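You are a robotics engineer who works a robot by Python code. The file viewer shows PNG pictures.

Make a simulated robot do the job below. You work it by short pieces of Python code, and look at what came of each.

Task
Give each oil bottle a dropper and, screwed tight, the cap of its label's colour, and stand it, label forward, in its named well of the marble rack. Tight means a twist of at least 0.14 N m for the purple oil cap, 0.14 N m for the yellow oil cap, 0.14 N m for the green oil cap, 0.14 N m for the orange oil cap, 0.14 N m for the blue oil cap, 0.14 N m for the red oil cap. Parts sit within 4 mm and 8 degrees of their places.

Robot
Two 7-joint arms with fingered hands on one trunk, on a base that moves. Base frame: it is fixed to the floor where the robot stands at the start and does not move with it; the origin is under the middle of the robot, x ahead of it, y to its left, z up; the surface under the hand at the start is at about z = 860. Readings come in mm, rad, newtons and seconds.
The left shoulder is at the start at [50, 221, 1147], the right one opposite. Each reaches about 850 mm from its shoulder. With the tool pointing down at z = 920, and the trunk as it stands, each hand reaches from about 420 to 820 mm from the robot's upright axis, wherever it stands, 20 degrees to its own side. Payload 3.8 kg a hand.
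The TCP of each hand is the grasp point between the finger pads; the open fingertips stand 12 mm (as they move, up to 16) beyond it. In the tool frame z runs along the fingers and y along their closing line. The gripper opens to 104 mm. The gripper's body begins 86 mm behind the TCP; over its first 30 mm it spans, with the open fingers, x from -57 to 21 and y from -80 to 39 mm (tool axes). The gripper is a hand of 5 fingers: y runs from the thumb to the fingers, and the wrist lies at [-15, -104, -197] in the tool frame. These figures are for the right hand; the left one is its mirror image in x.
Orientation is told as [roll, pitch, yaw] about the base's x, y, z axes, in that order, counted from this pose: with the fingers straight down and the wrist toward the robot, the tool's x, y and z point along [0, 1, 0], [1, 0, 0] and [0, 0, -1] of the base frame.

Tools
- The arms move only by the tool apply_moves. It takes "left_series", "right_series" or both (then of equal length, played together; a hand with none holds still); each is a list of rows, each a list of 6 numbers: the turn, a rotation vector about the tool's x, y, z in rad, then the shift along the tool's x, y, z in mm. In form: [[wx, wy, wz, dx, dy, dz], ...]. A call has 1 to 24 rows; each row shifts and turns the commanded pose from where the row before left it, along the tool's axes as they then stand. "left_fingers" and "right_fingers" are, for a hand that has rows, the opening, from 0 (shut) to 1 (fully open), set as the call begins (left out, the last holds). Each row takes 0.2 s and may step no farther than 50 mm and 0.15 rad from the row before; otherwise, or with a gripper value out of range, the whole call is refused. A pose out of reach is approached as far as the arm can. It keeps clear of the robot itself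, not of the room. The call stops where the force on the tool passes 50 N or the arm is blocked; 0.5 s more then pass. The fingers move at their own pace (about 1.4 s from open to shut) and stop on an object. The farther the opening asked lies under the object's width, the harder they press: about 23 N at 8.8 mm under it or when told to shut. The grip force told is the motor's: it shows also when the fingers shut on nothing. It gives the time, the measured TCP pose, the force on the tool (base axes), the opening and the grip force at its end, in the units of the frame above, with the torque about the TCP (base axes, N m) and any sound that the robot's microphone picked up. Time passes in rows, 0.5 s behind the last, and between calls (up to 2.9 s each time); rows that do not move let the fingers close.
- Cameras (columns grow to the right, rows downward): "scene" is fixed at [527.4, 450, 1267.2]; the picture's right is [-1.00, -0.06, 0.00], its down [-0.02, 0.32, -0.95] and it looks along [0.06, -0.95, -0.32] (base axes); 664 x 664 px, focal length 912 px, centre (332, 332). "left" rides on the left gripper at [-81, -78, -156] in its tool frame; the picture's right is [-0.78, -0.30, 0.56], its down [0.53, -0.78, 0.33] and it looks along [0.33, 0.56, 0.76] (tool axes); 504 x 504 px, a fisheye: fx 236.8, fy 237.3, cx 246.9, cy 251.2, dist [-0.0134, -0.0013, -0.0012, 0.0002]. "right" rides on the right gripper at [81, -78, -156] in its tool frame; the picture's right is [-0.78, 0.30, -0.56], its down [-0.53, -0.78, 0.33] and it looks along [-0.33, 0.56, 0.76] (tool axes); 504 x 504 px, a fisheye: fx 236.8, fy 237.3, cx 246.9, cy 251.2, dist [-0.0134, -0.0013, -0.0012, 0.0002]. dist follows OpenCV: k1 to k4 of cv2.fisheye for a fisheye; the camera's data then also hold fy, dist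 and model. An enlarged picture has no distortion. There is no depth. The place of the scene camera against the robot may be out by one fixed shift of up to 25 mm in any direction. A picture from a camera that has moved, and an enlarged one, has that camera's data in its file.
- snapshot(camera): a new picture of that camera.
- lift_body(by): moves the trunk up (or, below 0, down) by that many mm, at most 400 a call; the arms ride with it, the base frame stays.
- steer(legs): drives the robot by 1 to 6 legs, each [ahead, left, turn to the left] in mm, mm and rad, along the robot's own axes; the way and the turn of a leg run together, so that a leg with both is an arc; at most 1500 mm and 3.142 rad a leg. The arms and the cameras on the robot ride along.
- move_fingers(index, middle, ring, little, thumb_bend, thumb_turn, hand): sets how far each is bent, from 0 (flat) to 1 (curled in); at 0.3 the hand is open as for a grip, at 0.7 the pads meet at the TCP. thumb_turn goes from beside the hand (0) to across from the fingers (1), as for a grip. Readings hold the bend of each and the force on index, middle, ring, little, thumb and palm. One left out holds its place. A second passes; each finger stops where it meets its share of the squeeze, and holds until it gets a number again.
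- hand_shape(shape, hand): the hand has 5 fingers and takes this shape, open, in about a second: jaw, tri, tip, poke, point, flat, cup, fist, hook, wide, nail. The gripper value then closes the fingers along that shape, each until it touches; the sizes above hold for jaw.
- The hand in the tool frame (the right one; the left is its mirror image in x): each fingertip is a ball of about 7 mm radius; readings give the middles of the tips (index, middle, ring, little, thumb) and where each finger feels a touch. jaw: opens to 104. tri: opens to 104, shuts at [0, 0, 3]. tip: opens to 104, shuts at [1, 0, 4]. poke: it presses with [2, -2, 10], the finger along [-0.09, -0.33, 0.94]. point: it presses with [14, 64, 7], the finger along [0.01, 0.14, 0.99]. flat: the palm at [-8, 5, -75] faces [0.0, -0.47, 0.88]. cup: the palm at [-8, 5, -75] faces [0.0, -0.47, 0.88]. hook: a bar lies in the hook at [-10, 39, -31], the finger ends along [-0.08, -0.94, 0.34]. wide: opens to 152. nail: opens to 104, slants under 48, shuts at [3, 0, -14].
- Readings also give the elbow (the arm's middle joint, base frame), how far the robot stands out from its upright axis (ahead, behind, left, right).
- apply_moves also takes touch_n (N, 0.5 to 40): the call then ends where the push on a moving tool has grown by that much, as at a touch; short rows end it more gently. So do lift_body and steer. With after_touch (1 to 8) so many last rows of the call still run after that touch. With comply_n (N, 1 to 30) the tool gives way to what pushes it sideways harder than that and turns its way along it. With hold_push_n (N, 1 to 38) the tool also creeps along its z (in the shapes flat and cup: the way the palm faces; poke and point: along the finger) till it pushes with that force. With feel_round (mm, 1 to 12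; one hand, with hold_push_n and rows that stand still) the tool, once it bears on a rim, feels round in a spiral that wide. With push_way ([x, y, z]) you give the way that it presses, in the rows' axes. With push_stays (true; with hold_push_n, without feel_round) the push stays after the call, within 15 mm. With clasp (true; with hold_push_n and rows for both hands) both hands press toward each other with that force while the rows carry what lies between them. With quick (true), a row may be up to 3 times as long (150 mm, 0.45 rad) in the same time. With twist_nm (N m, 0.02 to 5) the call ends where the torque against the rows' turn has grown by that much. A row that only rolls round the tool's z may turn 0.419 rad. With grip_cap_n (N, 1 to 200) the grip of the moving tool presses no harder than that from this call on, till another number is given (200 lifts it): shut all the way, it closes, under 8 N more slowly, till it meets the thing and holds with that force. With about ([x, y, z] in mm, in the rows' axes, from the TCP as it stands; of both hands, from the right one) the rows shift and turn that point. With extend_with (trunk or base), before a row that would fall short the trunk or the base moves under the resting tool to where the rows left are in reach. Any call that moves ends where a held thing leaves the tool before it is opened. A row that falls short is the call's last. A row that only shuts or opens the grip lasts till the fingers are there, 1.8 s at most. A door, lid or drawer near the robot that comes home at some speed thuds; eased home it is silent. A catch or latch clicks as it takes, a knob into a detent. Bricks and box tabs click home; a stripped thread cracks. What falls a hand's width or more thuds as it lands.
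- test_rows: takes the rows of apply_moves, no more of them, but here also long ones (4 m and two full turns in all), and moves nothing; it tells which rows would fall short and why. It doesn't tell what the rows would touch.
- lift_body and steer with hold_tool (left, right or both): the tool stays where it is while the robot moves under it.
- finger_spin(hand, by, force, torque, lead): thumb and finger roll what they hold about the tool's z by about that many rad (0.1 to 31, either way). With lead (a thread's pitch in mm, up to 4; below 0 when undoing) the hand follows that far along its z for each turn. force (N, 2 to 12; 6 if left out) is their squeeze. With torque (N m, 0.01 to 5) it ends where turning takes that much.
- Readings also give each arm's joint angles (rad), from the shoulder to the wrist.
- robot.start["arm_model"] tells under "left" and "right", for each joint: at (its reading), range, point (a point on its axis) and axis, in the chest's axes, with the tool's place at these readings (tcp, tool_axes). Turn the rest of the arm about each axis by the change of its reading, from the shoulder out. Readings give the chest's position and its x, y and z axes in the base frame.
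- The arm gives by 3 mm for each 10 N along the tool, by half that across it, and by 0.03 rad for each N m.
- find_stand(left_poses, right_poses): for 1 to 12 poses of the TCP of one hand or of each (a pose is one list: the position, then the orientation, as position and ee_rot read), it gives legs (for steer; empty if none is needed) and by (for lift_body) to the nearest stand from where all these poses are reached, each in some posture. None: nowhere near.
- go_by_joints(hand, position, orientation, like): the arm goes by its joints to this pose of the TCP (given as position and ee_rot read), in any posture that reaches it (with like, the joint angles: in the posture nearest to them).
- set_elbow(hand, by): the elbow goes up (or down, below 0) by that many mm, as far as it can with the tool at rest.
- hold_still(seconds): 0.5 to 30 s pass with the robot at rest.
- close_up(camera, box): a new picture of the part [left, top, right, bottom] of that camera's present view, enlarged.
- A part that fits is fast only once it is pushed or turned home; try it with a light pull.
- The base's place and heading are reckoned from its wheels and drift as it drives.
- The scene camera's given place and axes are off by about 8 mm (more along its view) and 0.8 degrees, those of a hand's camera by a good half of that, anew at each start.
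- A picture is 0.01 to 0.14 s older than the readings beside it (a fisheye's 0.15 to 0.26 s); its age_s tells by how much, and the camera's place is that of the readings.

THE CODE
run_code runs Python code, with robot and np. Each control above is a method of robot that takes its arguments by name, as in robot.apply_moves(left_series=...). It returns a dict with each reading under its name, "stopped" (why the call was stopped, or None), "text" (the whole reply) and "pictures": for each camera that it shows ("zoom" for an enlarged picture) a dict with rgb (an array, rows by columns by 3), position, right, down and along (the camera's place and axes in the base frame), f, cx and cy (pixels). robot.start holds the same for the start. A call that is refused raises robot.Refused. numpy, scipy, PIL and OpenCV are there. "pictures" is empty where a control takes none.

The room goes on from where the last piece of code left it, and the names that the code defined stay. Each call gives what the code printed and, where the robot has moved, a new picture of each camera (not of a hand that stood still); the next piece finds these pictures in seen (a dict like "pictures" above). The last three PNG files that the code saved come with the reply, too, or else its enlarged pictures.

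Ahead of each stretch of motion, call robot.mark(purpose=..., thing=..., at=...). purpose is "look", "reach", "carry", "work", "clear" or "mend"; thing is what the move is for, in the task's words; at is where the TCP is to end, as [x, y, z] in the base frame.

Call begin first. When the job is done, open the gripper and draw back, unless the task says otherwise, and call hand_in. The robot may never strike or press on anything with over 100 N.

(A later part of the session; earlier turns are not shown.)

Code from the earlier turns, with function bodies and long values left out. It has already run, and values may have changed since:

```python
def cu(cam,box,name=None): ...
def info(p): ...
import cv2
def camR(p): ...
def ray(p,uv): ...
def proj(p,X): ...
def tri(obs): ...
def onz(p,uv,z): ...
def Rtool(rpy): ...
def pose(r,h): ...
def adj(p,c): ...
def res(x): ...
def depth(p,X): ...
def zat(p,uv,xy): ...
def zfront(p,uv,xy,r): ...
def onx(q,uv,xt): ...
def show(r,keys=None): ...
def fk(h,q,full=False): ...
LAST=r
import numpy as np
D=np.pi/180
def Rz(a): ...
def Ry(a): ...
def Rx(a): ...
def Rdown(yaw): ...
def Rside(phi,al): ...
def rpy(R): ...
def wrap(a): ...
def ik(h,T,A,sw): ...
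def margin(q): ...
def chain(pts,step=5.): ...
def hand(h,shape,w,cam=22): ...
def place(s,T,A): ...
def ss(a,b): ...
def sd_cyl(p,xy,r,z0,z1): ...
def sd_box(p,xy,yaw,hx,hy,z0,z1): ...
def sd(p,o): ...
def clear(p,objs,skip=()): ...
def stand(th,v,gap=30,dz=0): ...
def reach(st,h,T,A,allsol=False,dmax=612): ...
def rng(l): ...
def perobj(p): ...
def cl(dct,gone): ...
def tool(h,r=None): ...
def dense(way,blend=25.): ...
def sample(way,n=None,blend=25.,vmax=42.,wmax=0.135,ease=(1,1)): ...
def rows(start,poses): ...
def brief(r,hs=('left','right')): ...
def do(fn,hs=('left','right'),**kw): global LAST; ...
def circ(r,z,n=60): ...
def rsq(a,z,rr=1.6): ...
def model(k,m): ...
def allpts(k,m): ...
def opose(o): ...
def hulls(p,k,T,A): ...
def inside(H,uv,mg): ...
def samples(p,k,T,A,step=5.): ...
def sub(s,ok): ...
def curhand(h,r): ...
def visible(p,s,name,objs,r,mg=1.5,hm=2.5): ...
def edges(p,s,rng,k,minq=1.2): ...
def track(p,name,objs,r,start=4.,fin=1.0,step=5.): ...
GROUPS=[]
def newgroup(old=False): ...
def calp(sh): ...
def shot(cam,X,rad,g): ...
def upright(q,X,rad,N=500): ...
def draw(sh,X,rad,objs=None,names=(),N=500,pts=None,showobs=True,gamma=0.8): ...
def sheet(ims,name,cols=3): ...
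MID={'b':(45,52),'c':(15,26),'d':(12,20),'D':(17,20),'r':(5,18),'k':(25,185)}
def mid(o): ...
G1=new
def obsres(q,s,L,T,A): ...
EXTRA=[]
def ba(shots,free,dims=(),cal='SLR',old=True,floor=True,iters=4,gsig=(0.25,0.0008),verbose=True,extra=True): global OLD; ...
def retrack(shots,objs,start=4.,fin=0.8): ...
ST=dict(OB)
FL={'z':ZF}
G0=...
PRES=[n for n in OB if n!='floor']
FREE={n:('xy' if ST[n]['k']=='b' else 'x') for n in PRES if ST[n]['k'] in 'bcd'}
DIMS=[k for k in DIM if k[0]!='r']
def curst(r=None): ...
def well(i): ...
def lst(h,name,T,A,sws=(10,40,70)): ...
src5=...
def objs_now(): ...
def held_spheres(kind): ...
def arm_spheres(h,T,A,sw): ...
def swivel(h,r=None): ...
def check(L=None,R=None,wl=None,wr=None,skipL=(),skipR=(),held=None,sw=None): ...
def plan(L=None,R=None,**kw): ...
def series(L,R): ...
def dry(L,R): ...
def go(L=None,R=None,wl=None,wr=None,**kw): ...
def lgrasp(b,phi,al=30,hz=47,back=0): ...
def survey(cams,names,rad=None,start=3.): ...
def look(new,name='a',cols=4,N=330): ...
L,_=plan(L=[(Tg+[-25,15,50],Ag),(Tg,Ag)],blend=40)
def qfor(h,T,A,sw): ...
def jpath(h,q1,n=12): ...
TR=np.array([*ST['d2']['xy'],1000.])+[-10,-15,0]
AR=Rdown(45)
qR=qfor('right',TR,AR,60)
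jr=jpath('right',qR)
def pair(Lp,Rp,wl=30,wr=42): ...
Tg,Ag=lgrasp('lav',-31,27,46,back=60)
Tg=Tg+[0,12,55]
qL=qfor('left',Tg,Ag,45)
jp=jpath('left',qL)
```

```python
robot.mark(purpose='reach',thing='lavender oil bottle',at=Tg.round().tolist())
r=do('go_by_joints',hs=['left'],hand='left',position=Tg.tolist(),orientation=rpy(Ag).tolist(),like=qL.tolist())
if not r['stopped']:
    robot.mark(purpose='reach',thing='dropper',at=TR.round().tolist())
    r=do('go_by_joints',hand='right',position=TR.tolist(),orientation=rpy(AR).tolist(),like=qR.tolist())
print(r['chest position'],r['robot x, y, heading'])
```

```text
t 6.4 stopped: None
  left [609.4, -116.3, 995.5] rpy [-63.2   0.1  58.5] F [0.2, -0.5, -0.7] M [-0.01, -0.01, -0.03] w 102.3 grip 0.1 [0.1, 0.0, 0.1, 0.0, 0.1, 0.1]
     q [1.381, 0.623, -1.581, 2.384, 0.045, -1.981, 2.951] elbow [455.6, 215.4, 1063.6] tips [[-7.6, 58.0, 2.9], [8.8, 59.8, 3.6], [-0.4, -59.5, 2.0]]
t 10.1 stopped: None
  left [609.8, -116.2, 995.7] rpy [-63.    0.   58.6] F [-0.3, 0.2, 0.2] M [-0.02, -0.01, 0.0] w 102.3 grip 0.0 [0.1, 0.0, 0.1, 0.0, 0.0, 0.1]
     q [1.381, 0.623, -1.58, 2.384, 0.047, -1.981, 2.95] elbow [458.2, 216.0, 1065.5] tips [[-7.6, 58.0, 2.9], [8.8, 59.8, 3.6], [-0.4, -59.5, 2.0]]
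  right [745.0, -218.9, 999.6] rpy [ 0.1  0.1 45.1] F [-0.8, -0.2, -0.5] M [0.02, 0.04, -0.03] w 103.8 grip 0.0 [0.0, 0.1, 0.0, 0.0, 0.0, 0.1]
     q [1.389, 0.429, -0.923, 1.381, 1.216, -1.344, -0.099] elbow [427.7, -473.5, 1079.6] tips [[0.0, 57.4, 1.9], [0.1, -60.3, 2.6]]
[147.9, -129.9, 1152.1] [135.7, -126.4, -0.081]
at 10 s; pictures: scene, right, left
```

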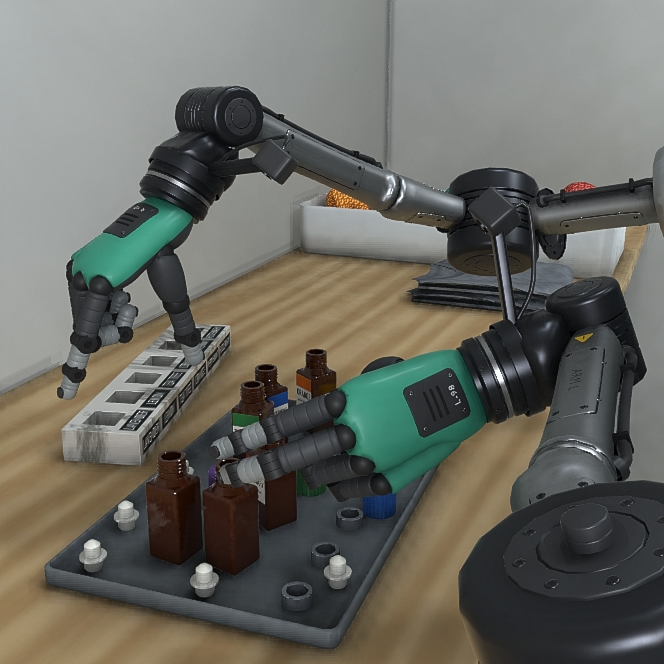

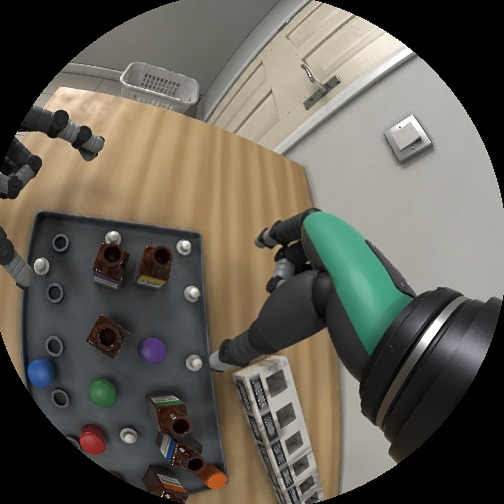

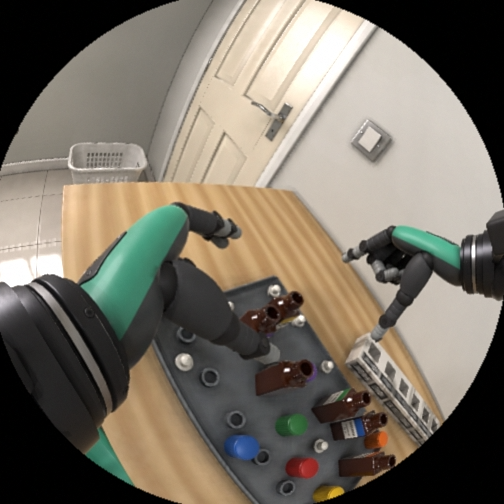

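```python
names=[n for n in PRES if ST[n]['k'] in 'bcd']
G2=survey(['left','right'],names,start=5.)
g=G2[0]['g']
for i in range(2):
    X=np.array([*(well(2*i+1)+well(2*i+2))/2,885]);sh=shot('right',X,75,g)
    if sh: sh['main']='rack';sh['X']=X;sh['rad']=75;retrack([sh],PRES,4,0.7);G2.append(sh)
ALL=G0+G1+G2
ba(ALL,FREE,DIMS);retrack(G2,PRES,1.5,0.6);sdv=ba(ALL,FREE,DIMS)
for n in FREE: print(n,ST[n]['xy'],round(ST[n].get('yaw',0),1),round(ST[n]['z'],1),sdv[n])
print([(g,c,d[:3].round(2),np.degrees(d[3:]).round(2)) for g,G in enumerate(GROUPS) for c,d in G['d'].items()])
look(G2,'a',8,220)
```

```text
edges 13665 median|r| mm 0.128 extra 
S [-14.59  17.09  -1.44] [ 0.68 -0.03 -0.09] sd [0.77 0.77 1.23] [0.01 0.07 0.02]
L [ 2.2   5.94 -0.25] [-0.09  0.43 -0.33] sd [0.35 0.37 0.8 ] [0.04 0.05 0.06]
R [-5.78 -5.12  0.53] [ 0.33 -0.08 -0.41] sd [0.46 0.48 0.81] [0.05 0.04 0.06]
OLD [-0.87 -3.34 -0.03] [ 0.03  0.12 -0.19]
floor 865.97
{'d_rs': 6.84, 'd_rf': 10.15, 'd_rn': 6.15, 'd_h1': 9.55, 'd_h2': 11.38, 'd_h3': 20.11, 'd_h4': 24.15, 'c_r': 14.33, 'c_h': 30.69, 'b_a': 15.05, 'b_h': 63.26, 'b_rn': 10.74, 'b_H': 83.51, 'b_ri': 7.58, 'k_p': 56.68, 'k_w': 16.32, 'k_h': 32.52, 'k_f': 46.15, 'k_b': 31.2, 'k_e': 32.04}
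edges 13858 median|r| mm 0.126 extra 
S [-15.74  15.48  -0.67] [ 0.68  0.16 -0.04] sd [0.72 0.72 1.18] [0.01 0.06 0.02]
L [ 2.13  6.68 -2.75] [-0.01  0.52 -0.18] sd [0.33 0.34 0.74] [0.03 0.04 0.05]
R [-6.31 -4.1  -1.24] [ 0.25 -0.   -0.32] sd [0.43 0.44 0.75] [0.05 0.04 0.05]
OLD [ 0.32 -2.3   0.26] [ 0.05  0.12 -0.21]
floor 868.02
{'d_rs': 6.81, 'd_rf': 10.13, 'd_rn': 6.14, 'd_h1': 9.68, 'd_h2': 11.39, 'd_h3': 20.07, 'd_h4': 24.14, 'c_r': 14.29, 'c_h': 30.65, 'b_a': 15.04, 'b_h': 63.13, 'b_rn': 10.75, 'b_H': 83.34, 'b_ri': 7.57, 'k_p': 56.56, 'k_w': 16.28, 'k_h': 32.47, 'k_f': 46.04, 'k_b': 31.13, 'k_e': 31.98}
lemon [ 699.16 -164.68] -116.6 868.0 [0.76 0.54 0.34]
lav [ 653.2 -154.2] -121.9 868.0 [0.7  0.51 0.24]
rose [ 630.23 -220.93] 40.9 868.0 [0.7  0.44 0.23]
tea [ 658.87 -316.8 ] 72.9 868.0 [0.79 0.42 0.28]
pep [ 651.96 -362.36] 140.6 868.0 [0.8  0.41 0.28]
ora [ 607.09 -411.21] 39.3 868.0 [0.78 0.4  0.29]
d1 [ 757.51 -139.57] 0 868.0 [0.83 0.61]
d2 [ 748.74 -201.15] 0 868.0 [0.85 0.55]
d3 [ 666.84 -112.29] 0 868.0 [0.7  0.56]
d4 [ 570.84 -128.29] 0 868.0 [0.59 0.48]
d5 [ 719.78 -282.85] 0 868.0 [0.85 0.48]
d6 [ 606.29 -337.12] 0 868.0 [0.73 0.38]
green [ 602.86 -277.2 ] 0 868.0 [0.7  0.39]
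red [ 563.88 -325.97] 0 868.0 [0.68 0.36]
yellow [ 548.79 -393.46] 0 868.0 [0.71 0.37]
blue [ 541.07 -240.98] 0 868.0 [0.61 0.37]
purple [ 674.81 -249.99] 0 868.0 [0.77 0.46]
orange [ 670.03 -442.74] 0 868.0 [0.88 0.45]
rack [ 799.89 -499.96] -5.0 863.2 [1.08 0.56 0.06 0.83]
[(0, 'L', array([-0.09, -0.1 ,  0.28]), array([ 0.03,  0.01, -0.08])), (0, 'R', array([-0.08, -0.1 , -0.02]), array([-0.01, -0.03,  0.04])), (1, 'L', array([-0.1 , -0.22,  0.49]), array([-0.  , -0.02,  0.  ])), (1, 'R', array([ 0.1 ,  0.35, -0.41]), array([ 0.03, -0.04, -0.03])), (2, 'L', array([ 0.21,  0.36, -0.79]), array([-0.03,  0.02,  0.07])), (2, 'R', array([-0.06, -0.28,  0.42]), array([-0.01,  0.07, -0.02]))]
at 10 s; pictures: a.png
```

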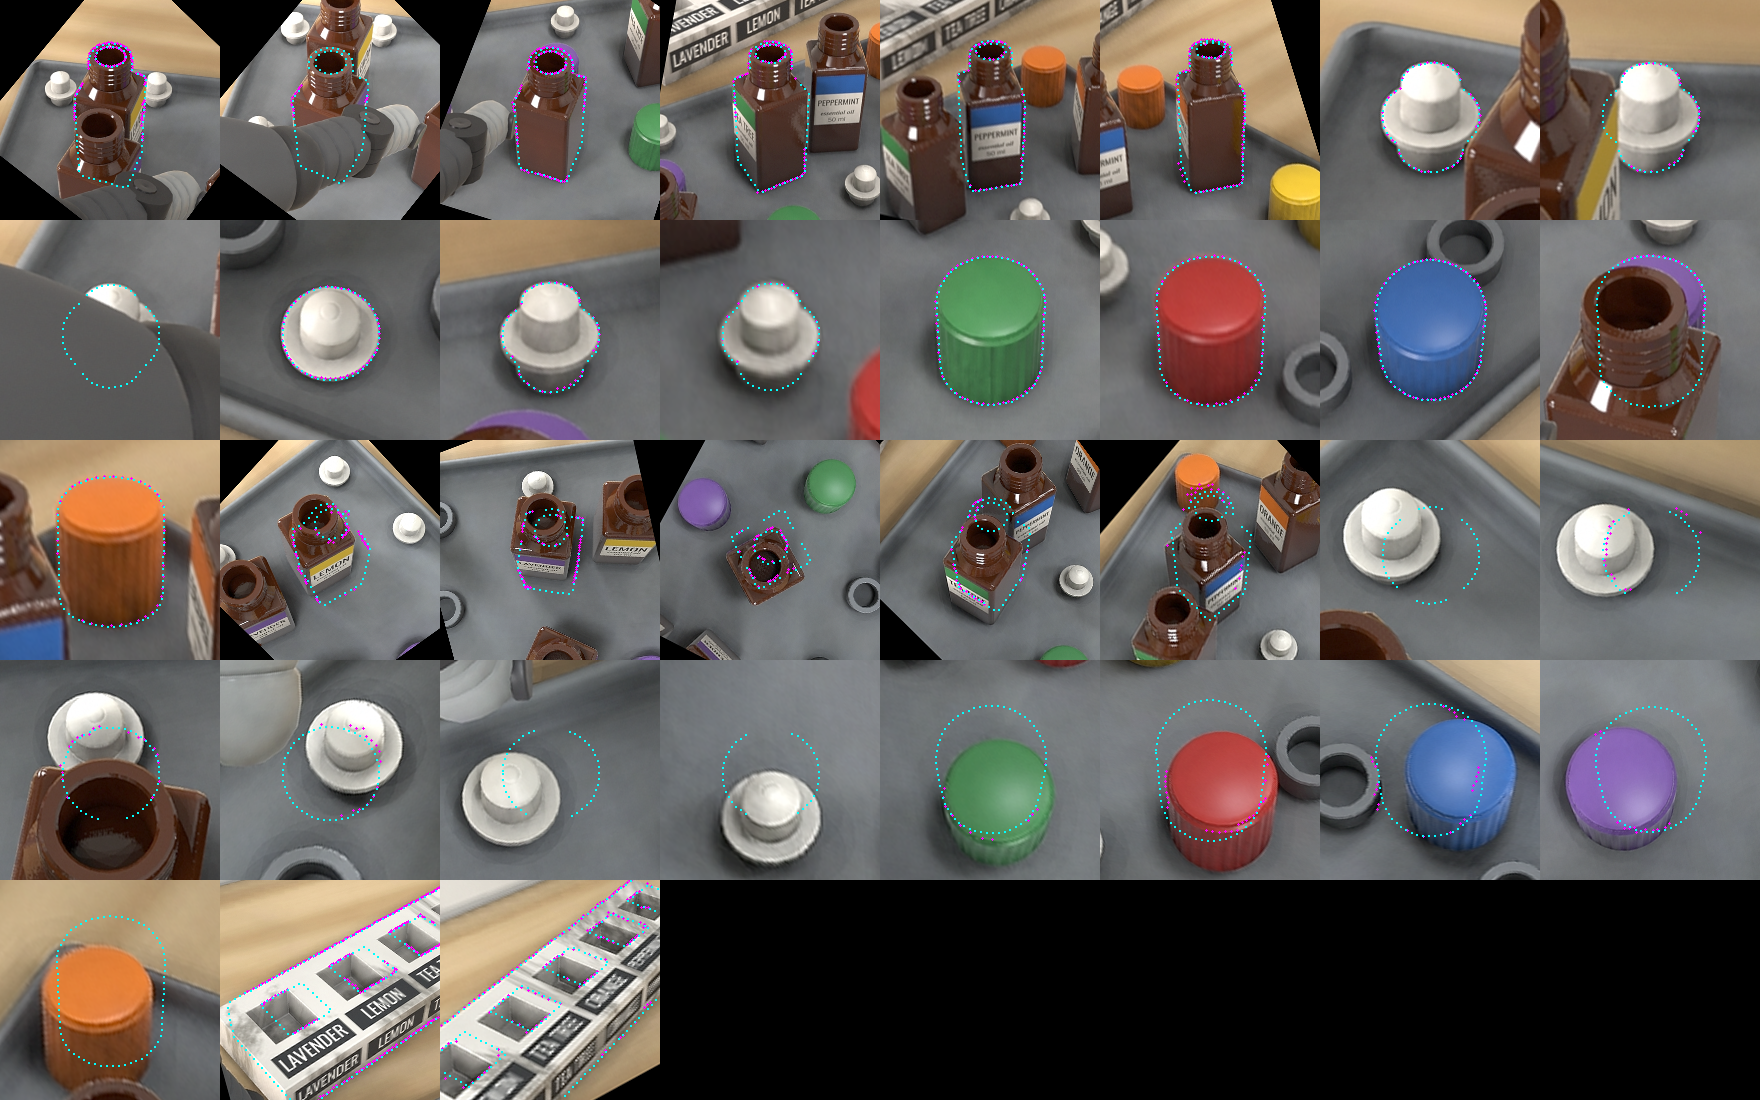

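```python
src6=r'''
def coarse(p,s,k,rng):
    g=p['_g']
    if '_gx' not in p: p['_gx']=np.gradient(g,axis=1);p['_gy']=np.gradient(g,axis=0)
    gx,gy=p['_gx'],p['_gy'];N=g.shape[0];st_=max(1,int(rng/22))
    sh=np.array([(a,b) for a in range(-int(rng),int(rng)+1,st_) for b in range(-int(rng),int(rng)+1,st_)])
    idx=np.arange(len(s['uv']))[::max(1,len(s['uv'])//120)];U=np.round(s['uv'][idx][None]+sh[:,None]).astype(int).clip(0,N-1);n=s['n'][idx]
    G=gx[U[...,1],U[...,0]]*n[None,:,0,None]+gy[U[...,1],U[...,0]]*n[None,:,1,None];lum=G.mean(2);mag=np.linalg.norm(G,axis=2)/1.73
    if k in 'dD': sc=np.where(lum<0,mag,0)
    elif k=='b': sc=np.where(lum>0,mag,0)
    elif k=='c': sc=np.linalg.norm(G-lum[...,None],axis=2)
    else: sc=mag
    return sh[np.sqrt(np.minimum(sc,10)).mean(1).argmax()]
def track(p,name,objs,r,start=4.,fin=1.0,step=5.):
    o=objs[name];T,A=opose(o);s=samples(p,o['k'],T,A,step);s=sub(s,visible(p,s,name,objs,r))
    if len(s['a'])<12: return None
    px=p['f']/np.median((s['X']-p['position'])@p['along'])
    if start>2.1:
        s['uv']=s['uv']+coarse(p,s,o['k'],start*px);start=1.6
    uv0=s['uv'].copy();c=uv0.mean(0);sz=np.abs(uv0-c).max()
    J=np.c_[s['n'],(s['n']*(uv0-c)).sum(1)/sz,(s['n']*((uv0-c)@[[0,1],[-1,0]])).sum(1)/sz];x=np.zeros(4)
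    for rg in np.geomspace(start,fin,4):
        s['uv']=uv0+s['n']*(J@x)[:,None];e,ok=edges(p,s,max(3,rg*px),o['k'])
        if ok.sum()<10: return None
        y=e+J@x;lam=np.diag([.01,.01,3,3])
        for _ in range(8):
            w=ok/(1+((y-J@x)/(0.3*rg*px))**2);x=np.linalg.solve((J*w[:,None]).T@J+lam,(J*w[:,None]).T@y)
    s['e']=s['uv']+s['n']*e[:,None];ok&=np.abs(y-J@x)<max(2,0.7*px);s=sub(s,ok);s['px']=np.full(ok.sum(),px)
    return s if ok.sum()>=10 else None
def showd(): 
    for g,G in enumerate(GROUPS):
        for c,d in G['d'].items():
            Rc=camR(next(s['p'] for s in ALL if s['g']==g and s['c']==c)) if any(s['g']==g and s['c']==c for s in ALL) else np.eye(3)
            print(g,c,'world',Rc@d[:3],np.degrees(Rc@d[3:]))
'''
open('vis2.py','w').write(src6);exec(src6)
retrack([s for s in G2 if s['c']=='R'],PRES,11,0.7)
ba(ALL,FREE,DIMS,gsig=(3,0.005),iters=5);retrack(G2,PRES,1.5,0.6);sdv=ba(ALL,FREE,DIMS,gsig=(3,0.005));showd()
sdv=ba(ALL,FREE,DIMS,gsig=(0.4,0.001));showd()
for n in FREE: print(n,ST[n]['xy'],round(ST[n].get('yaw',0),1),round(ST[n]['z'],1),sdv[n])
look(G2,'a',8,220)
```

```text
edges 14441 median|r| mm 0.113 extra 
S [-16.82  15.21  -7.64] [ 0.67  0.13 -0.05] sd [3.15 1.92 3.36] [0.01 0.19 0.06]
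L [ 1.29  3.5  -2.58] [ 0.    0.44 -0.11] sd [1.87 1.88 2.14] [0.16 0.17 0.19]
R [-1.62 -1.38 -1.59] [ 0.06 -0.04 -0.2 ] sd [2.06 2.04 2.08] [0.17 0.16 0.19]
OLD [ 0.42 -0.96 -0.03] [ 0.    0.02 -0.05]
floor 866.85
{'d_rs': 6.89, 'd_rf': 10.21, 'd_rn': 6.2, 'd_h1': 9.74, 'd_h2': 11.43, 'd_h3': 20.19, 'd_h4': 24.3, 'c_r': 14.43, 'c_h': 30.88, 'b_a': 15.18, 'b_h': 63.68, 'b_rn': 10.85, 'b_H': 84.04, 'b_ri': 7.65, 'k_p': 57.08, 'k_w': 16.44, 'k_h': 32.73, 'k_f': 46.53, 'k_b': 31.41, 'k_e': 32.23}
edges 14702 median|r| mm 0.11 extra 
S [-16.95  15.52  -8.09] [ 0.66  0.11 -0.06] sd [3.15 1.92 3.36] [0.01 0.19 0.06]
L [ 1.24  3.52 -2.29] [ 0.01  0.44 -0.12] sd [1.87 1.88 2.14] [0.16 0.17 0.19]
R [-1.66 -1.39 -1.39] [ 0.07 -0.04 -0.2 ] sd [2.06 2.04 2.08] [0.17 0.16 0.19]
OLD [ 0.38 -0.91 -0.05] [ 0.    0.03 -0.05]
floor 866.38
{'d_rs': 6.9, 'd_rf': 10.24, 'd_rn': 6.21, 'd_h1': 9.81, 'd_h2': 11.43, 'd_h3': 20.22, 'd_h4': 24.32, 'c_r': 14.44, 'c_h': 30.91, 'b_a': 15.2, 'b_h': 63.7, 'b_rn': 10.86, 'b_H': 84.08, 'b_ri': 7.67, 'k_p': 57.1, 'k_w': 16.45, 'k_h': 32.74, 'k_f': 46.57, 'k_b': 31.43, 'k_e': 32.26}
0 L world [-1.24  1.42  0.49] [-0.17  0.    0.11]
0 R world [1.61 3.23 0.09] [-0.01 -0.1   0.18]
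1 L world [-0.5  -1.06 -0.16] [-0.05  0.15 -0.1 ]
1 R world [ 0.55  0.93 -0.27] [ 0.03 -0.02  0.1 ]
2 L world [-0.94 -2.38 -0.11] [ 0.01 -0.07 -0.01]
2 R world [-0.19 -2.72  0.78] [-0.15  0.05 -0.13]
edges 14702 median|r| mm 0.111 extra 
S [-15.16  14.83 -15.32] [ 0.66  0.18 -0.04] sd [0.96 0.9  1.53] [0.01 0.07 0.02]
L [ 0.69  5.58 -7.01] [ 0.03  0.56 -0.13] sd [0.45 0.48 0.95] [0.04 0.05 0.06]
R [-0.97  0.65 -5.51] [ 0.07 -0.   -0.21] sd [0.62 0.58 0.93] [0.06 0.04 0.06]
OLD [-1.39  0.18 -0.06] [ 0.05  0.06 -0.09]
floor 865.34
{'d_rs': 6.97, 'd_rf': 10.35, 'd_rn': 6.27, 'd_h1': 9.91, 'd_h2': 11.53, 'd_h3': 20.42, 'd_h4': 24.56, 'c_r': 14.58, 'c_h': 31.2, 'b_a': 15.35, 'b_h': 64.32, 'b_rn': 10.97, 'b_H': 84.92, 'b_ri': 7.75, 'k_p': 57.68, 'k_w': 16.61, 'k_h': 33.06, 'k_f': 47.04, 'k_b': 31.75, 'k_e': 32.59}
0 L world [-0.4   0.09  0.14] [-0.07 -0.04  0.09]
0 R world [0.47 0.24 0.05] [ 0.01 -0.09  0.11]
1 L world [ 0.15 -0.09 -0.2 ] [ 0.01  0.05 -0.06]
1 R world [-0.15  0.09  0.19] [ 0.01 -0.04  0.08]
2 L world [-0.04  0.16  0.01] [ 0.04  0.02 -0.01]
2 R world [-0.03 -0.49 -0.18] [-0.12  0.06 -0.18]
lemon [ 700.76 -163.4 ] -116.7 865.3 [0.97 0.67 0.32]
lav [ 653.83 -152.64] -121.9 865.3 [0.89 0.64 0.26]
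rose [ 630.37 -220.53] 41.0 865.3 [0.88 0.57 0.22]
tea [ 659.53 -318.29] 72.9 865.3 [0.97 0.56 0.28]
pep [ 652.51 -364.72] 140.4 865.3 [0.98 0.57 0.26]
ora [ 606.73 -414.5 ] 39.1 865.3 [0.95 0.57 0.29]
d1 [ 760.26 -137.74] 0 865.3 [1.06 0.74]
d2 [ 751.24 -200.45] 0 865.3 [1.07 0.68]
d3 [ 667.79 -109.94] 0 865.3 [0.9 0.7]
d4 [ 569.86 -126.25] 0 865.3 [0.76 0.61]
d5 [ 721.73 -283.77] 0 865.3 [1.05 0.61]
d6 [ 605.96 -339.03] 0 865.3 [0.9  0.53]
green [ 602.48 -277.95] 0 865.3 [0.86 0.52]
red [ 562.72 -327.6 ] 0 865.3 [0.83 0.5 ]
yellow [ 547.29 -396.38] 0 865.3 [0.86 0.53]
blue [ 539.44 -240.94] 0 865.3 [0.76 0.5 ]
purple [ 675.82 -250.25] 0 865.3 [0.96 0.59]
orange [ 670.84 -446.67] 0 865.3 [1.06 0.63]
rack [ 803.33 -505.19] -5.1 860.3 [1.31 0.78 0.07 1.05]
at 10 s; pictures: a.png
```

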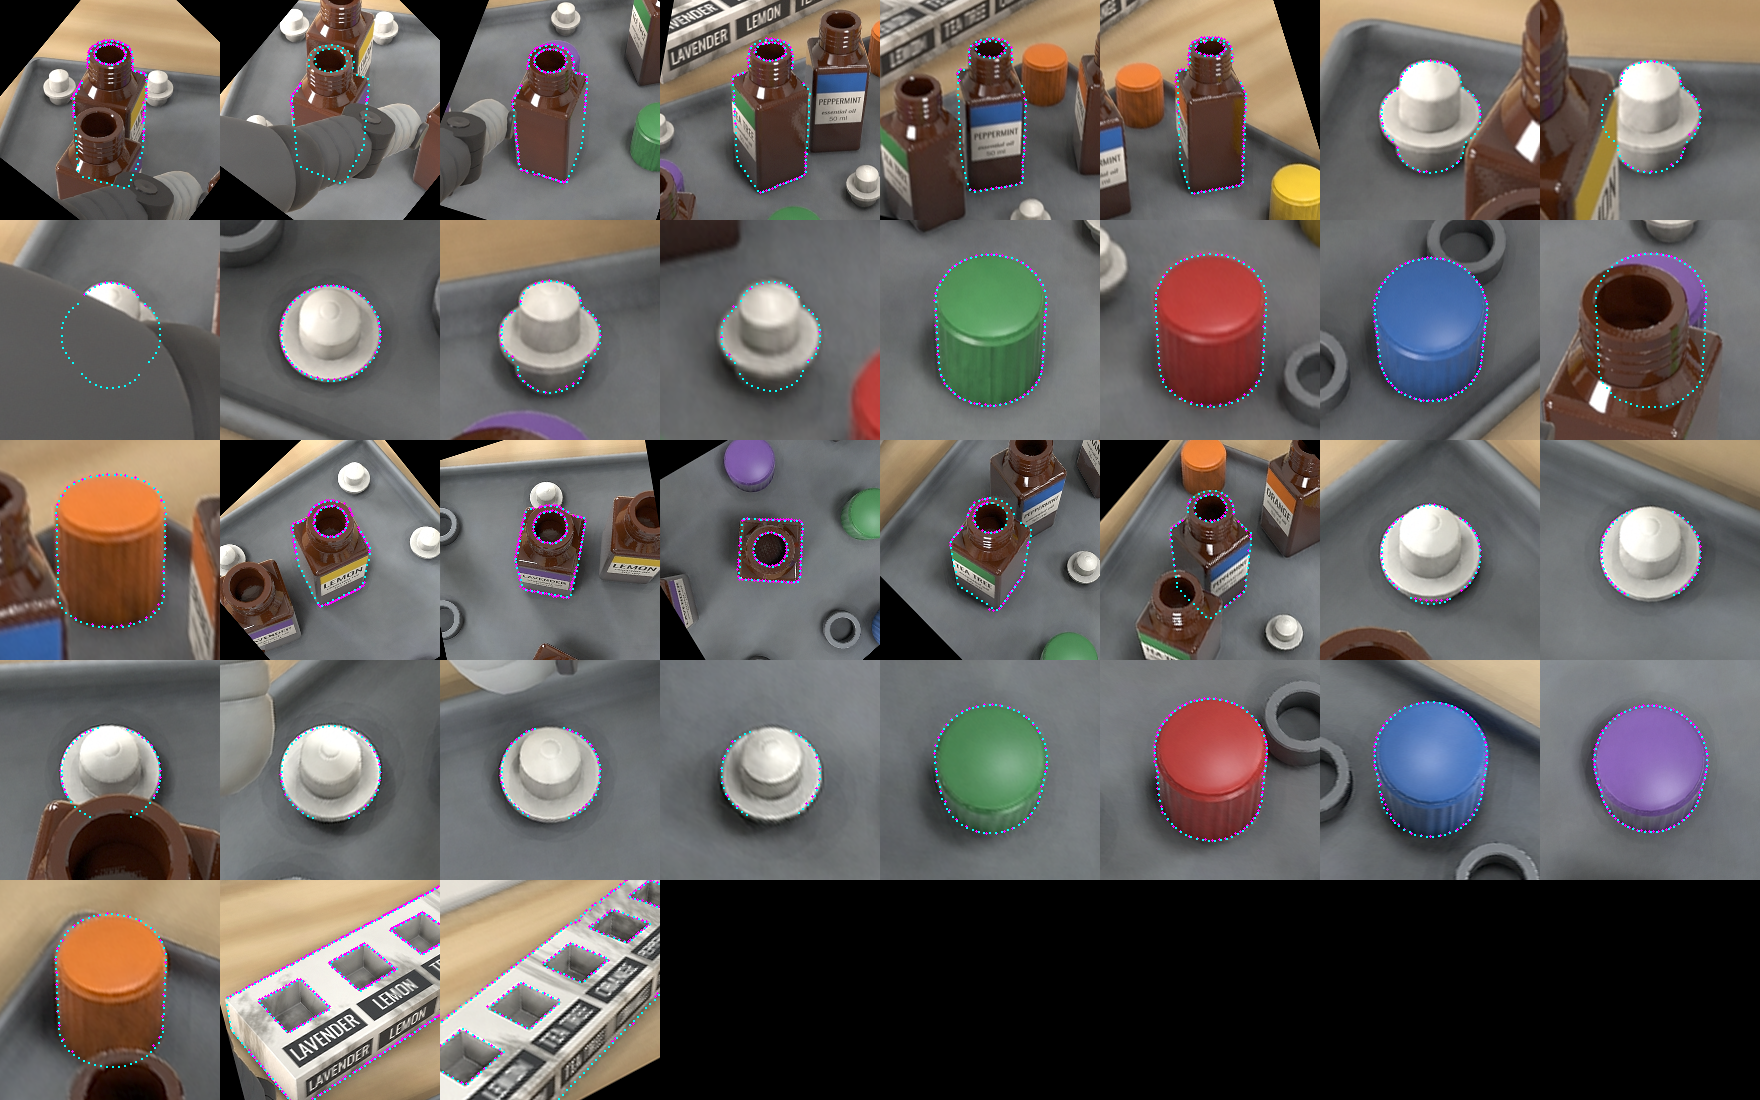

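```python
def tipW(h,i,r=None):
    r=r or LAST;T,A=tool(h,r);return T+A@np.array(r[h+'_fingertips'][i])
def tipshot(cam,h,i,g,rad=16,N=400):
    X=tipW(h,i,GROUPS[g]['r']);sh=shot(cam,X,rad,g)
    if sh is None: return None,np.zeros((N,N,3),np.uint8)
    im=draw(sh,X,rad,N=N,pts=X[None],gamma=0.7);cv2.circle(im,(N//2,N//2),int(round(7.5*N/2/rad)),(0,255,255),1)
    cv2.putText(im,f'{cam} {h} {i}',(5,15),0,0.5,(255,255,0),1);sh['X']=X;sh['tip']=(h,i)
    return sh,im
TS=[tipshot(c,h,i,2) for c,h,i in [('right','right',0),('right','right',4),('left','left',0),('left','left',4),('scene','right',0),('scene','right',4),('scene','left',0),('scene','left',1),('left','right',0),('left','right',4),('right','left',0),('right','left',4)]]
sheet([t[1] for t in TS],'a',4)
```

```text
at 10 s; pictures: a.png
```

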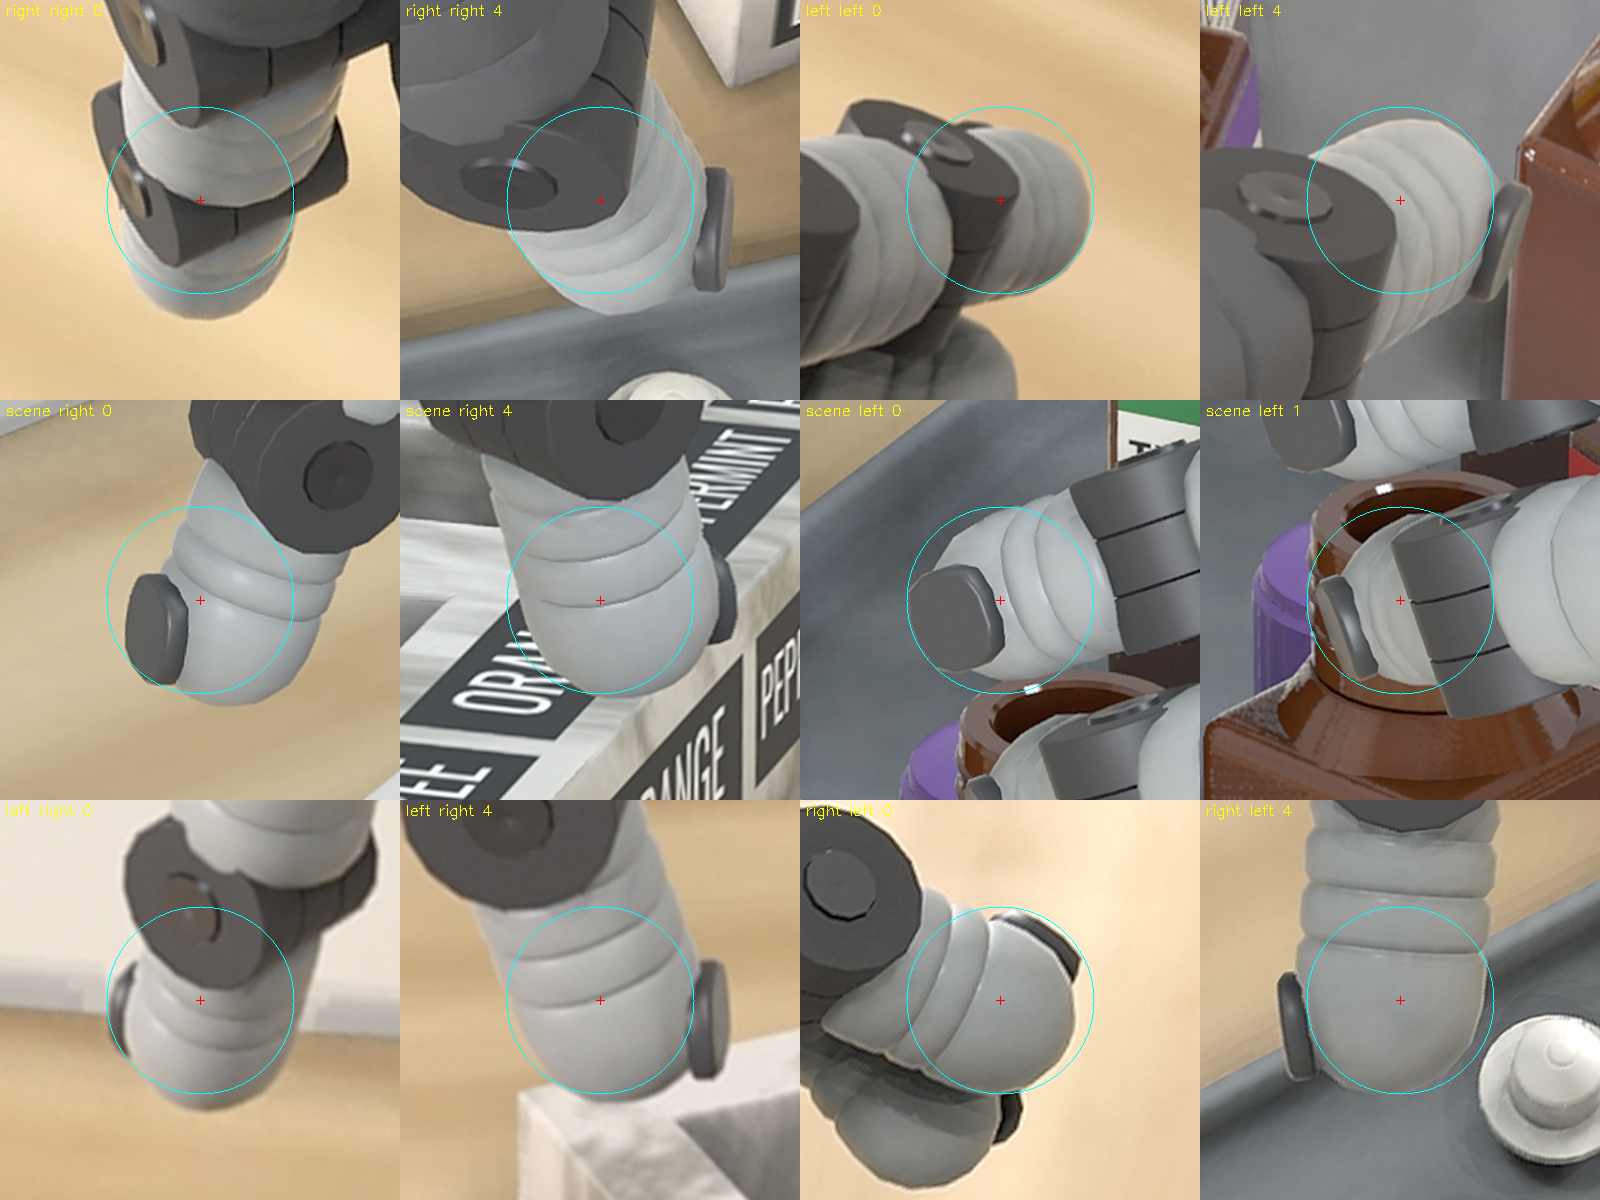

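```python
NOM={('right',0):(0,58.3,3.2),('right',4):(0,-59.5,2.4),('left',0):(-7.6,58,2.9),('left',4):(-0.4,-59.3,2.3)}
def addtip(sh,uvv,loc,sg=0.6):
    uv=cv2.perspectiveTransform(np.array([[uvv]],float),np.linalg.inv(sh['v']['H']))[0,0]
    T,A=tool(sh['tip'][0],GROUPS[sh['g']]['r']);X=T+A@np.array(loc)
    EXTRA.append((sh,(lambda X=X:X),uv,sg))
EXTRA.clear()
for k,uv in {0:(208,237),1:(213,221),2:(206,212),3:(211,212),4:(233,222),5:(215,204),8:(211,226),9:(207,208),10:(191,208),11:(191,199)}.items():
    addtip(TS[k][0],uv,NOM[TS[k][0]['tip']])
sdv=ba(ALL,FREE,DIMS,gsig=(0.6,0.0015));showd()
for n in FREE: print(n,ST[n]['xy'],round(ST[n].get('yaw',0),1),round(ST[n]['z'],1),sdv[n])
Tg,Ag=lgrasp('lav',-31,27,46);Tb=lgrasp('lav',-31,27,46,back=40)[0]
TR=np.array([*ST['d2']['xy'],FL['z']+45]);AR=Rdown(45)
L,R=plan(L=[(Tb+[0,0,3],Ag),(lgrasp('lav',-31,27,46,back=22)[0],Ag)],R=[(TR+[0,0,40],AR),(TR,AR)],vmax=22,blend=15)
print(len(L));check(L,R,wl=50,wr=30);dry(L,R)
L2=sample([tool('left'),(Tb,Ag),(Tg,Ag)]);dry(L2,None)
```

```text
edges 14702 median|r| mm 0.11 extra [ 1.  -1.1  0.7 -0.3 -1.1  0.2 -0.2  0.4 -0.1 -0.1 -0.1 -0.1 -0.2 -0.8  1.7 -0.4  0.  -0.3  0.1 -0.2  0.3 -0.2  0.  -0.4 -0.6  0.8  0.7 -0.5  0.7  0.3]
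S [-15.16  14.68 -18.15] [ 0.66  0.05 -0.07] sd [0.79 0.3  1.05] [0.01 0.06 0.02]
L [ 0.23  4.28 -6.68] [ 0.01  0.5  -0.21] sd [0.44 0.43 0.55] [0.06 0.06 0.07]
R [ 0.57 -0.4  -4.88] [ 0.14 -0.04 -0.3 ] sd [0.56 0.5  0.52] [0.06 0.06 0.07]
OLD [-2.08  0.25  0.25] [ 0.04  0.06 -0.08]
floor 865.14
{'d_rs': 6.99, 'd_rf': 10.38, 'd_rn': 6.29, 'd_h1': 9.94, 'd_h2': 11.57, 'd_h3': 20.48, 'd_h4': 24.64, 'c_r': 14.63, 'c_h': 31.3, 'b_a': 15.39, 'b_h': 64.52, 'b_rn': 11.0, 'b_H': 85.18, 'b_ri': 7.77, 'k_p': 57.86, 'k_w': 16.66, 'k_h': 33.18, 'k_f': 47.19, 'k_b': 31.85, 'k_e': 32.69}
0 L world [-0.32  0.51  0.67] [-0.07 -0.02  0.12]
0 R world [0.52 0.34 0.27] [ 0.01 -0.1   0.12]
1 L world [0.25 0.07 0.02] [ 0.02  0.09 -0.05]
1 R world [-0.26 -0.07  0.07] [ 0.02 -0.04  0.07]
2 L world [ 0.54 -0.54  0.25] [ 0.08 -0.03  0.02]
2 R world [-0.04 -0.41 -0.17] [-0.13  0.06 -0.17]
lemon [ 702.58 -162.45] -116.6 865.1 [0.27 0.22 0.32]
lav [ 655.47 -151.77] -121.8 865.1 [0.25 0.21 0.25]
rose [ 632.09 -219.93] 41.1 865.1 [0.24 0.22 0.21]
tea [ 661.57 -317.94] 73.0 865.1 [0.27 0.31 0.27]
pep [ 654.63 -364.53] 140.6 865.1 [0.3  0.36 0.26]
ora [ 608.81 -414.58] 39.3 865.1 [0.33 0.43 0.29]
d1 [ 762.22 -136.59] 0 865.1 [0.33 0.24]
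d2 [ 753.31 -199.51] 0 865.1 [0.31 0.24]
d3 [ 669.39 -108.91] 0 865.1 [0.27 0.23]
d4 [ 571.18 -125.49] 0 865.1 [0.26 0.24]
d5 [ 723.89 -283.17] 0 865.1 [0.3  0.29]
d6 [ 607.87 -338.87] 0 865.1 [0.28 0.34]
green [ 604.24 -277.6 ] 0 865.1 [0.25 0.27]
red [ 564.47 -327.5 ] 0 865.1 [0.29 0.33]
yellow [ 549.15 -396.53] 0 865.1 [0.34 0.41]
blue [ 540.91 -240.62] 0 865.1 [0.27 0.26]
purple [ 677.76 -249.64] 0 865.1 [0.26 0.25]
orange [ 673.2  -446.71] 0 865.1 [0.36 0.47]
rack [ 806.25 -505.1 ] -5.0 860.1 [0.48 0.59 0.06 0.4 ]
7
left sw 84 clear [(55, 'lav'), (47, 'lav'), (37, 'lav'), (28, 'lav'), (17, 'lav'), (11, 'lav'), (10, 'lav')] 
   joint margin [0.03, 0.02, -0.0, -0.02, -0.04, -0.04, -0.05]
right sw 58 clear [(65, 'lemon'), (59, 'lemon'), (50, 'lemon'), (40, 'lemon'), (31, 'd2'), (21, 'd2'), (16, 'd2')] 
   joint margin [0.67, 0.69, 0.72, 0.75, 0.77, 0.77, 0.77]
hand-hand [130, 126, 121, 116, 108, 100, 96]
['every row is in reach']
['every row is in reach']
at 10 s; pictures: scene
```

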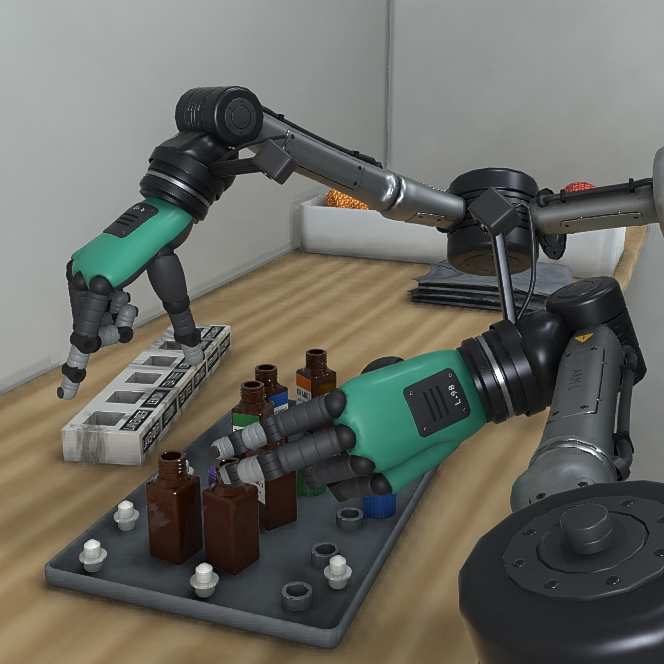

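```python
TR=np.array([*ST['d2']['xy'],FL['z']+38])
L,R=plan(L=[(Tb+[0,0,3],Ag),(Tg,Ag)],R=[(TR+[0,0,45],AR),(TR,AR)],vmax=16,blend=15)
print(len(L));check(L,R,wl=48,wr=28,sw={'left':60},skipL=['floor']);ok=dry(L,R)
if ok:
    robot.mark(purpose='reach',thing='lavender oil bottle (left hand) and a dropper (right hand)',at=TR.round().tolist())
    r=go(L,R,wl=48,wr=28);print(Tg,TR)
```

```text
9
left sw 60 clear [(56, 'lav'), (48, 'lav'), (39, 'lav'), (31, 'lav'), (21, 'lav'), (11, 'lav'), (9, 'lav'), (9, 'lav'), (8, 'r1')] 
   joint margin [0.09, 0.11, 0.14, 0.16, 0.19, 0.23, 0.26, 0.28, 0.29]
right sw 58 clear [(66, 'lemon'), (61, 'lemon'), (55, 'lemon'), (47, 'lemon'), (39, 'lemon'), (34, 'd2'), (21, 'd2'), (14, 'd2'), (11, 'd2')] 
   joint margin [0.67, 0.68, 0.71, 0.73, 0.75, 0.77, 0.77, 0.77, 0.77]
hand-hand [130, 127, 122, 118, 113, 102, 89, 81, 77]
['every row is in reach']
t 12.4 stopped: None
  left [653.2, -150.4, 911.7] rpy [-63.    0.1  58.6] F [-0.4, -0.6, 0.8] M [-0.01, -0.01, 0.01] w 47.2 grip 0.0 [0.1, 0.0, 0.1, 0.0, 0.1, 0.0]
     q [0.906, 0.485, -1.346, 2.075, -0.354, -1.735, 2.737] elbow [409.2, 182.4, 956.5] tips [[-8.8, 31.2, 3.7], [8.8, 29.8, 4.1], [-0.5, -32.8, 3.5]]
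  right [751.2, -200.1, 902.7] rpy [ 0.1  0.  45. ] F [-0.2, -0.2, -0.8] M [0.03, 0.01, -0.01] w 28.6 grip 0.1 [0.0, 0.0, 0.1, 0.0, 0.1, 0.0]
     q [1.251, 0.391, -0.993, 1.321, 1.133, -1.168, -0.134] elbow [419.3, -459.5, 1036.8] tips [[1.1, 20.9, 4.1], [-0.3, -21.9, 3.0]]
  > left joints allow a turn about the tool's z of: [3.665, -1.396]
  > right joints allow a turn about the tool's z of: [2.269, -0.873]
[ 653.2  -150.37  912.5 ] [ 753.31 -199.51  903.14]
at 12 s; pictures: scene, right, left
```

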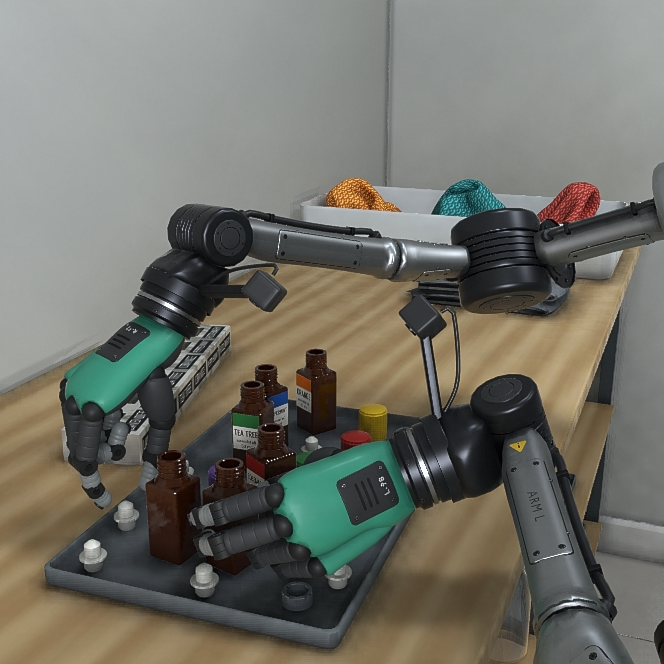

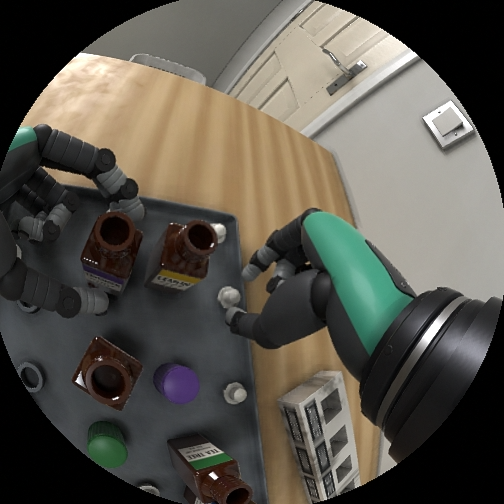

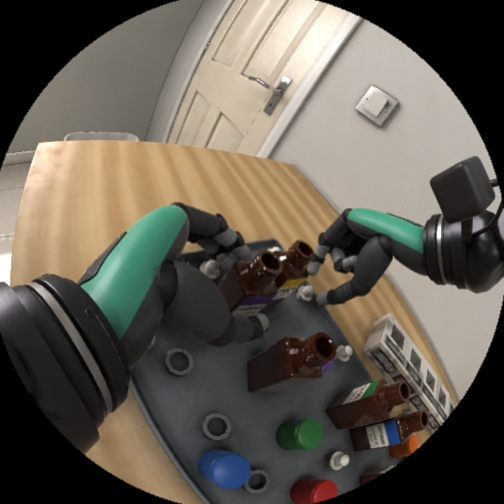

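```python
G3=survey(['left','right'],['lav','lemon','rose','d2','d5','purple','green','tea'],start=4.)
g=G3[0]['g'];ALL=G0+G1+G2+G3
sdv=ba(ALL,FREE,DIMS,gsig=(0.6,0.0015));showd()
for n in ['lav','d2','purple','rack']: print(n,ST[n]['xy'],round(ST[n].get('yaw',0),1),round(ST[n]['z'],1),sdv[n])
look(G3,'a',8,220)
TS=[tipshot(c,h,i,g) for c,h,i in [('right','right',0),('right','right',4),('scene','right',0),('scene','right',4),('left','right',0),('left','right',4),('right','left',0),('right','left',4)]]
sheet([t[1] for t in TS],'b',4)
```

```text
edges 16040 median|r| mm 0.111 extra [ 1.  -1.2  0.7 -0.3 -1.2  0.2 -0.2  0.3 -0.1 -0.2 -0.2 -0.1 -0.3 -0.8  1.8 -0.5 -0.  -0.2  0.1 -0.3  0.4 -0.3 -0.1 -0.3 -0.6  0.8  0.7 -0.5  0.6  0.3]
S [-15.24  14.75 -18.25] [ 0.66  0.07 -0.06] sd [0.72 0.3  0.92] [0.01 0.05 0.02]
L [ 0.63  4.46 -6.75] [ 0.02  0.45 -0.21] sd [0.38 0.36 0.46] [0.05 0.05 0.06]
R [ 0.5  -0.16 -4.75] [ 0.15 -0.05 -0.29] sd [0.43 0.41 0.44] [0.06 0.05 0.06]
OLD [-2.1   0.2   0.36] [ 0.02  0.07 -0.1 ]
floor 865.07
{'d_rs': 7.0, 'd_rf': 10.38, 'd_rn': 6.3, 'd_h1': 9.92, 'd_h2': 11.55, 'd_h3': 20.47, 'd_h4': 24.64, 'c_r': 14.64, 'c_h': 31.27, 'b_a': 15.4, 'b_h': 64.54, 'b_rn': 11.04, 'b_H': 85.17, 'b_ri': 7.79, 'k_p': 57.86, 'k_w': 16.67, 'k_h': 33.19, 'k_f': 47.19, 'k_b': 31.86, 'k_e': 32.69}
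0 L world [-0.16  0.74  0.83] [-0.1   0.01  0.1 ]
0 R world [0.48 0.5  0.43] [ 0.   -0.09  0.1 ]
1 L world [0.3  0.11 0.07] [ 0.    0.1  -0.05]
1 R world [-0.31 -0.11  0.06] [ 0.02 -0.04  0.07]
2 L world [ 0.4  -0.1   0.13] [ 0.06 -0.05 -0.02]
2 R world [-0.1  -0.22  0.  ] [-0.14  0.06 -0.2 ]
3 L world [ 0.31 -0.77  0.28] [0.05 0.06 0.08]
3 R world [ 0.22 -0.2  -0.33] [0.03 0.01 0.05]
lav [ 655.42 -151.76] -121.9 865.1 [0.24 0.2  0.23]
d2 [ 753.28 -199.54] 0 865.1 [0.3  0.23]
purple [ 677.7  -249.64] 0 865.1 [0.25 0.23]
rack [ 806.15 -505.15] -5.0 860.1 [0.45 0.52 0.06 0.37]
at 12 s; pictures: a.png, b.png
```

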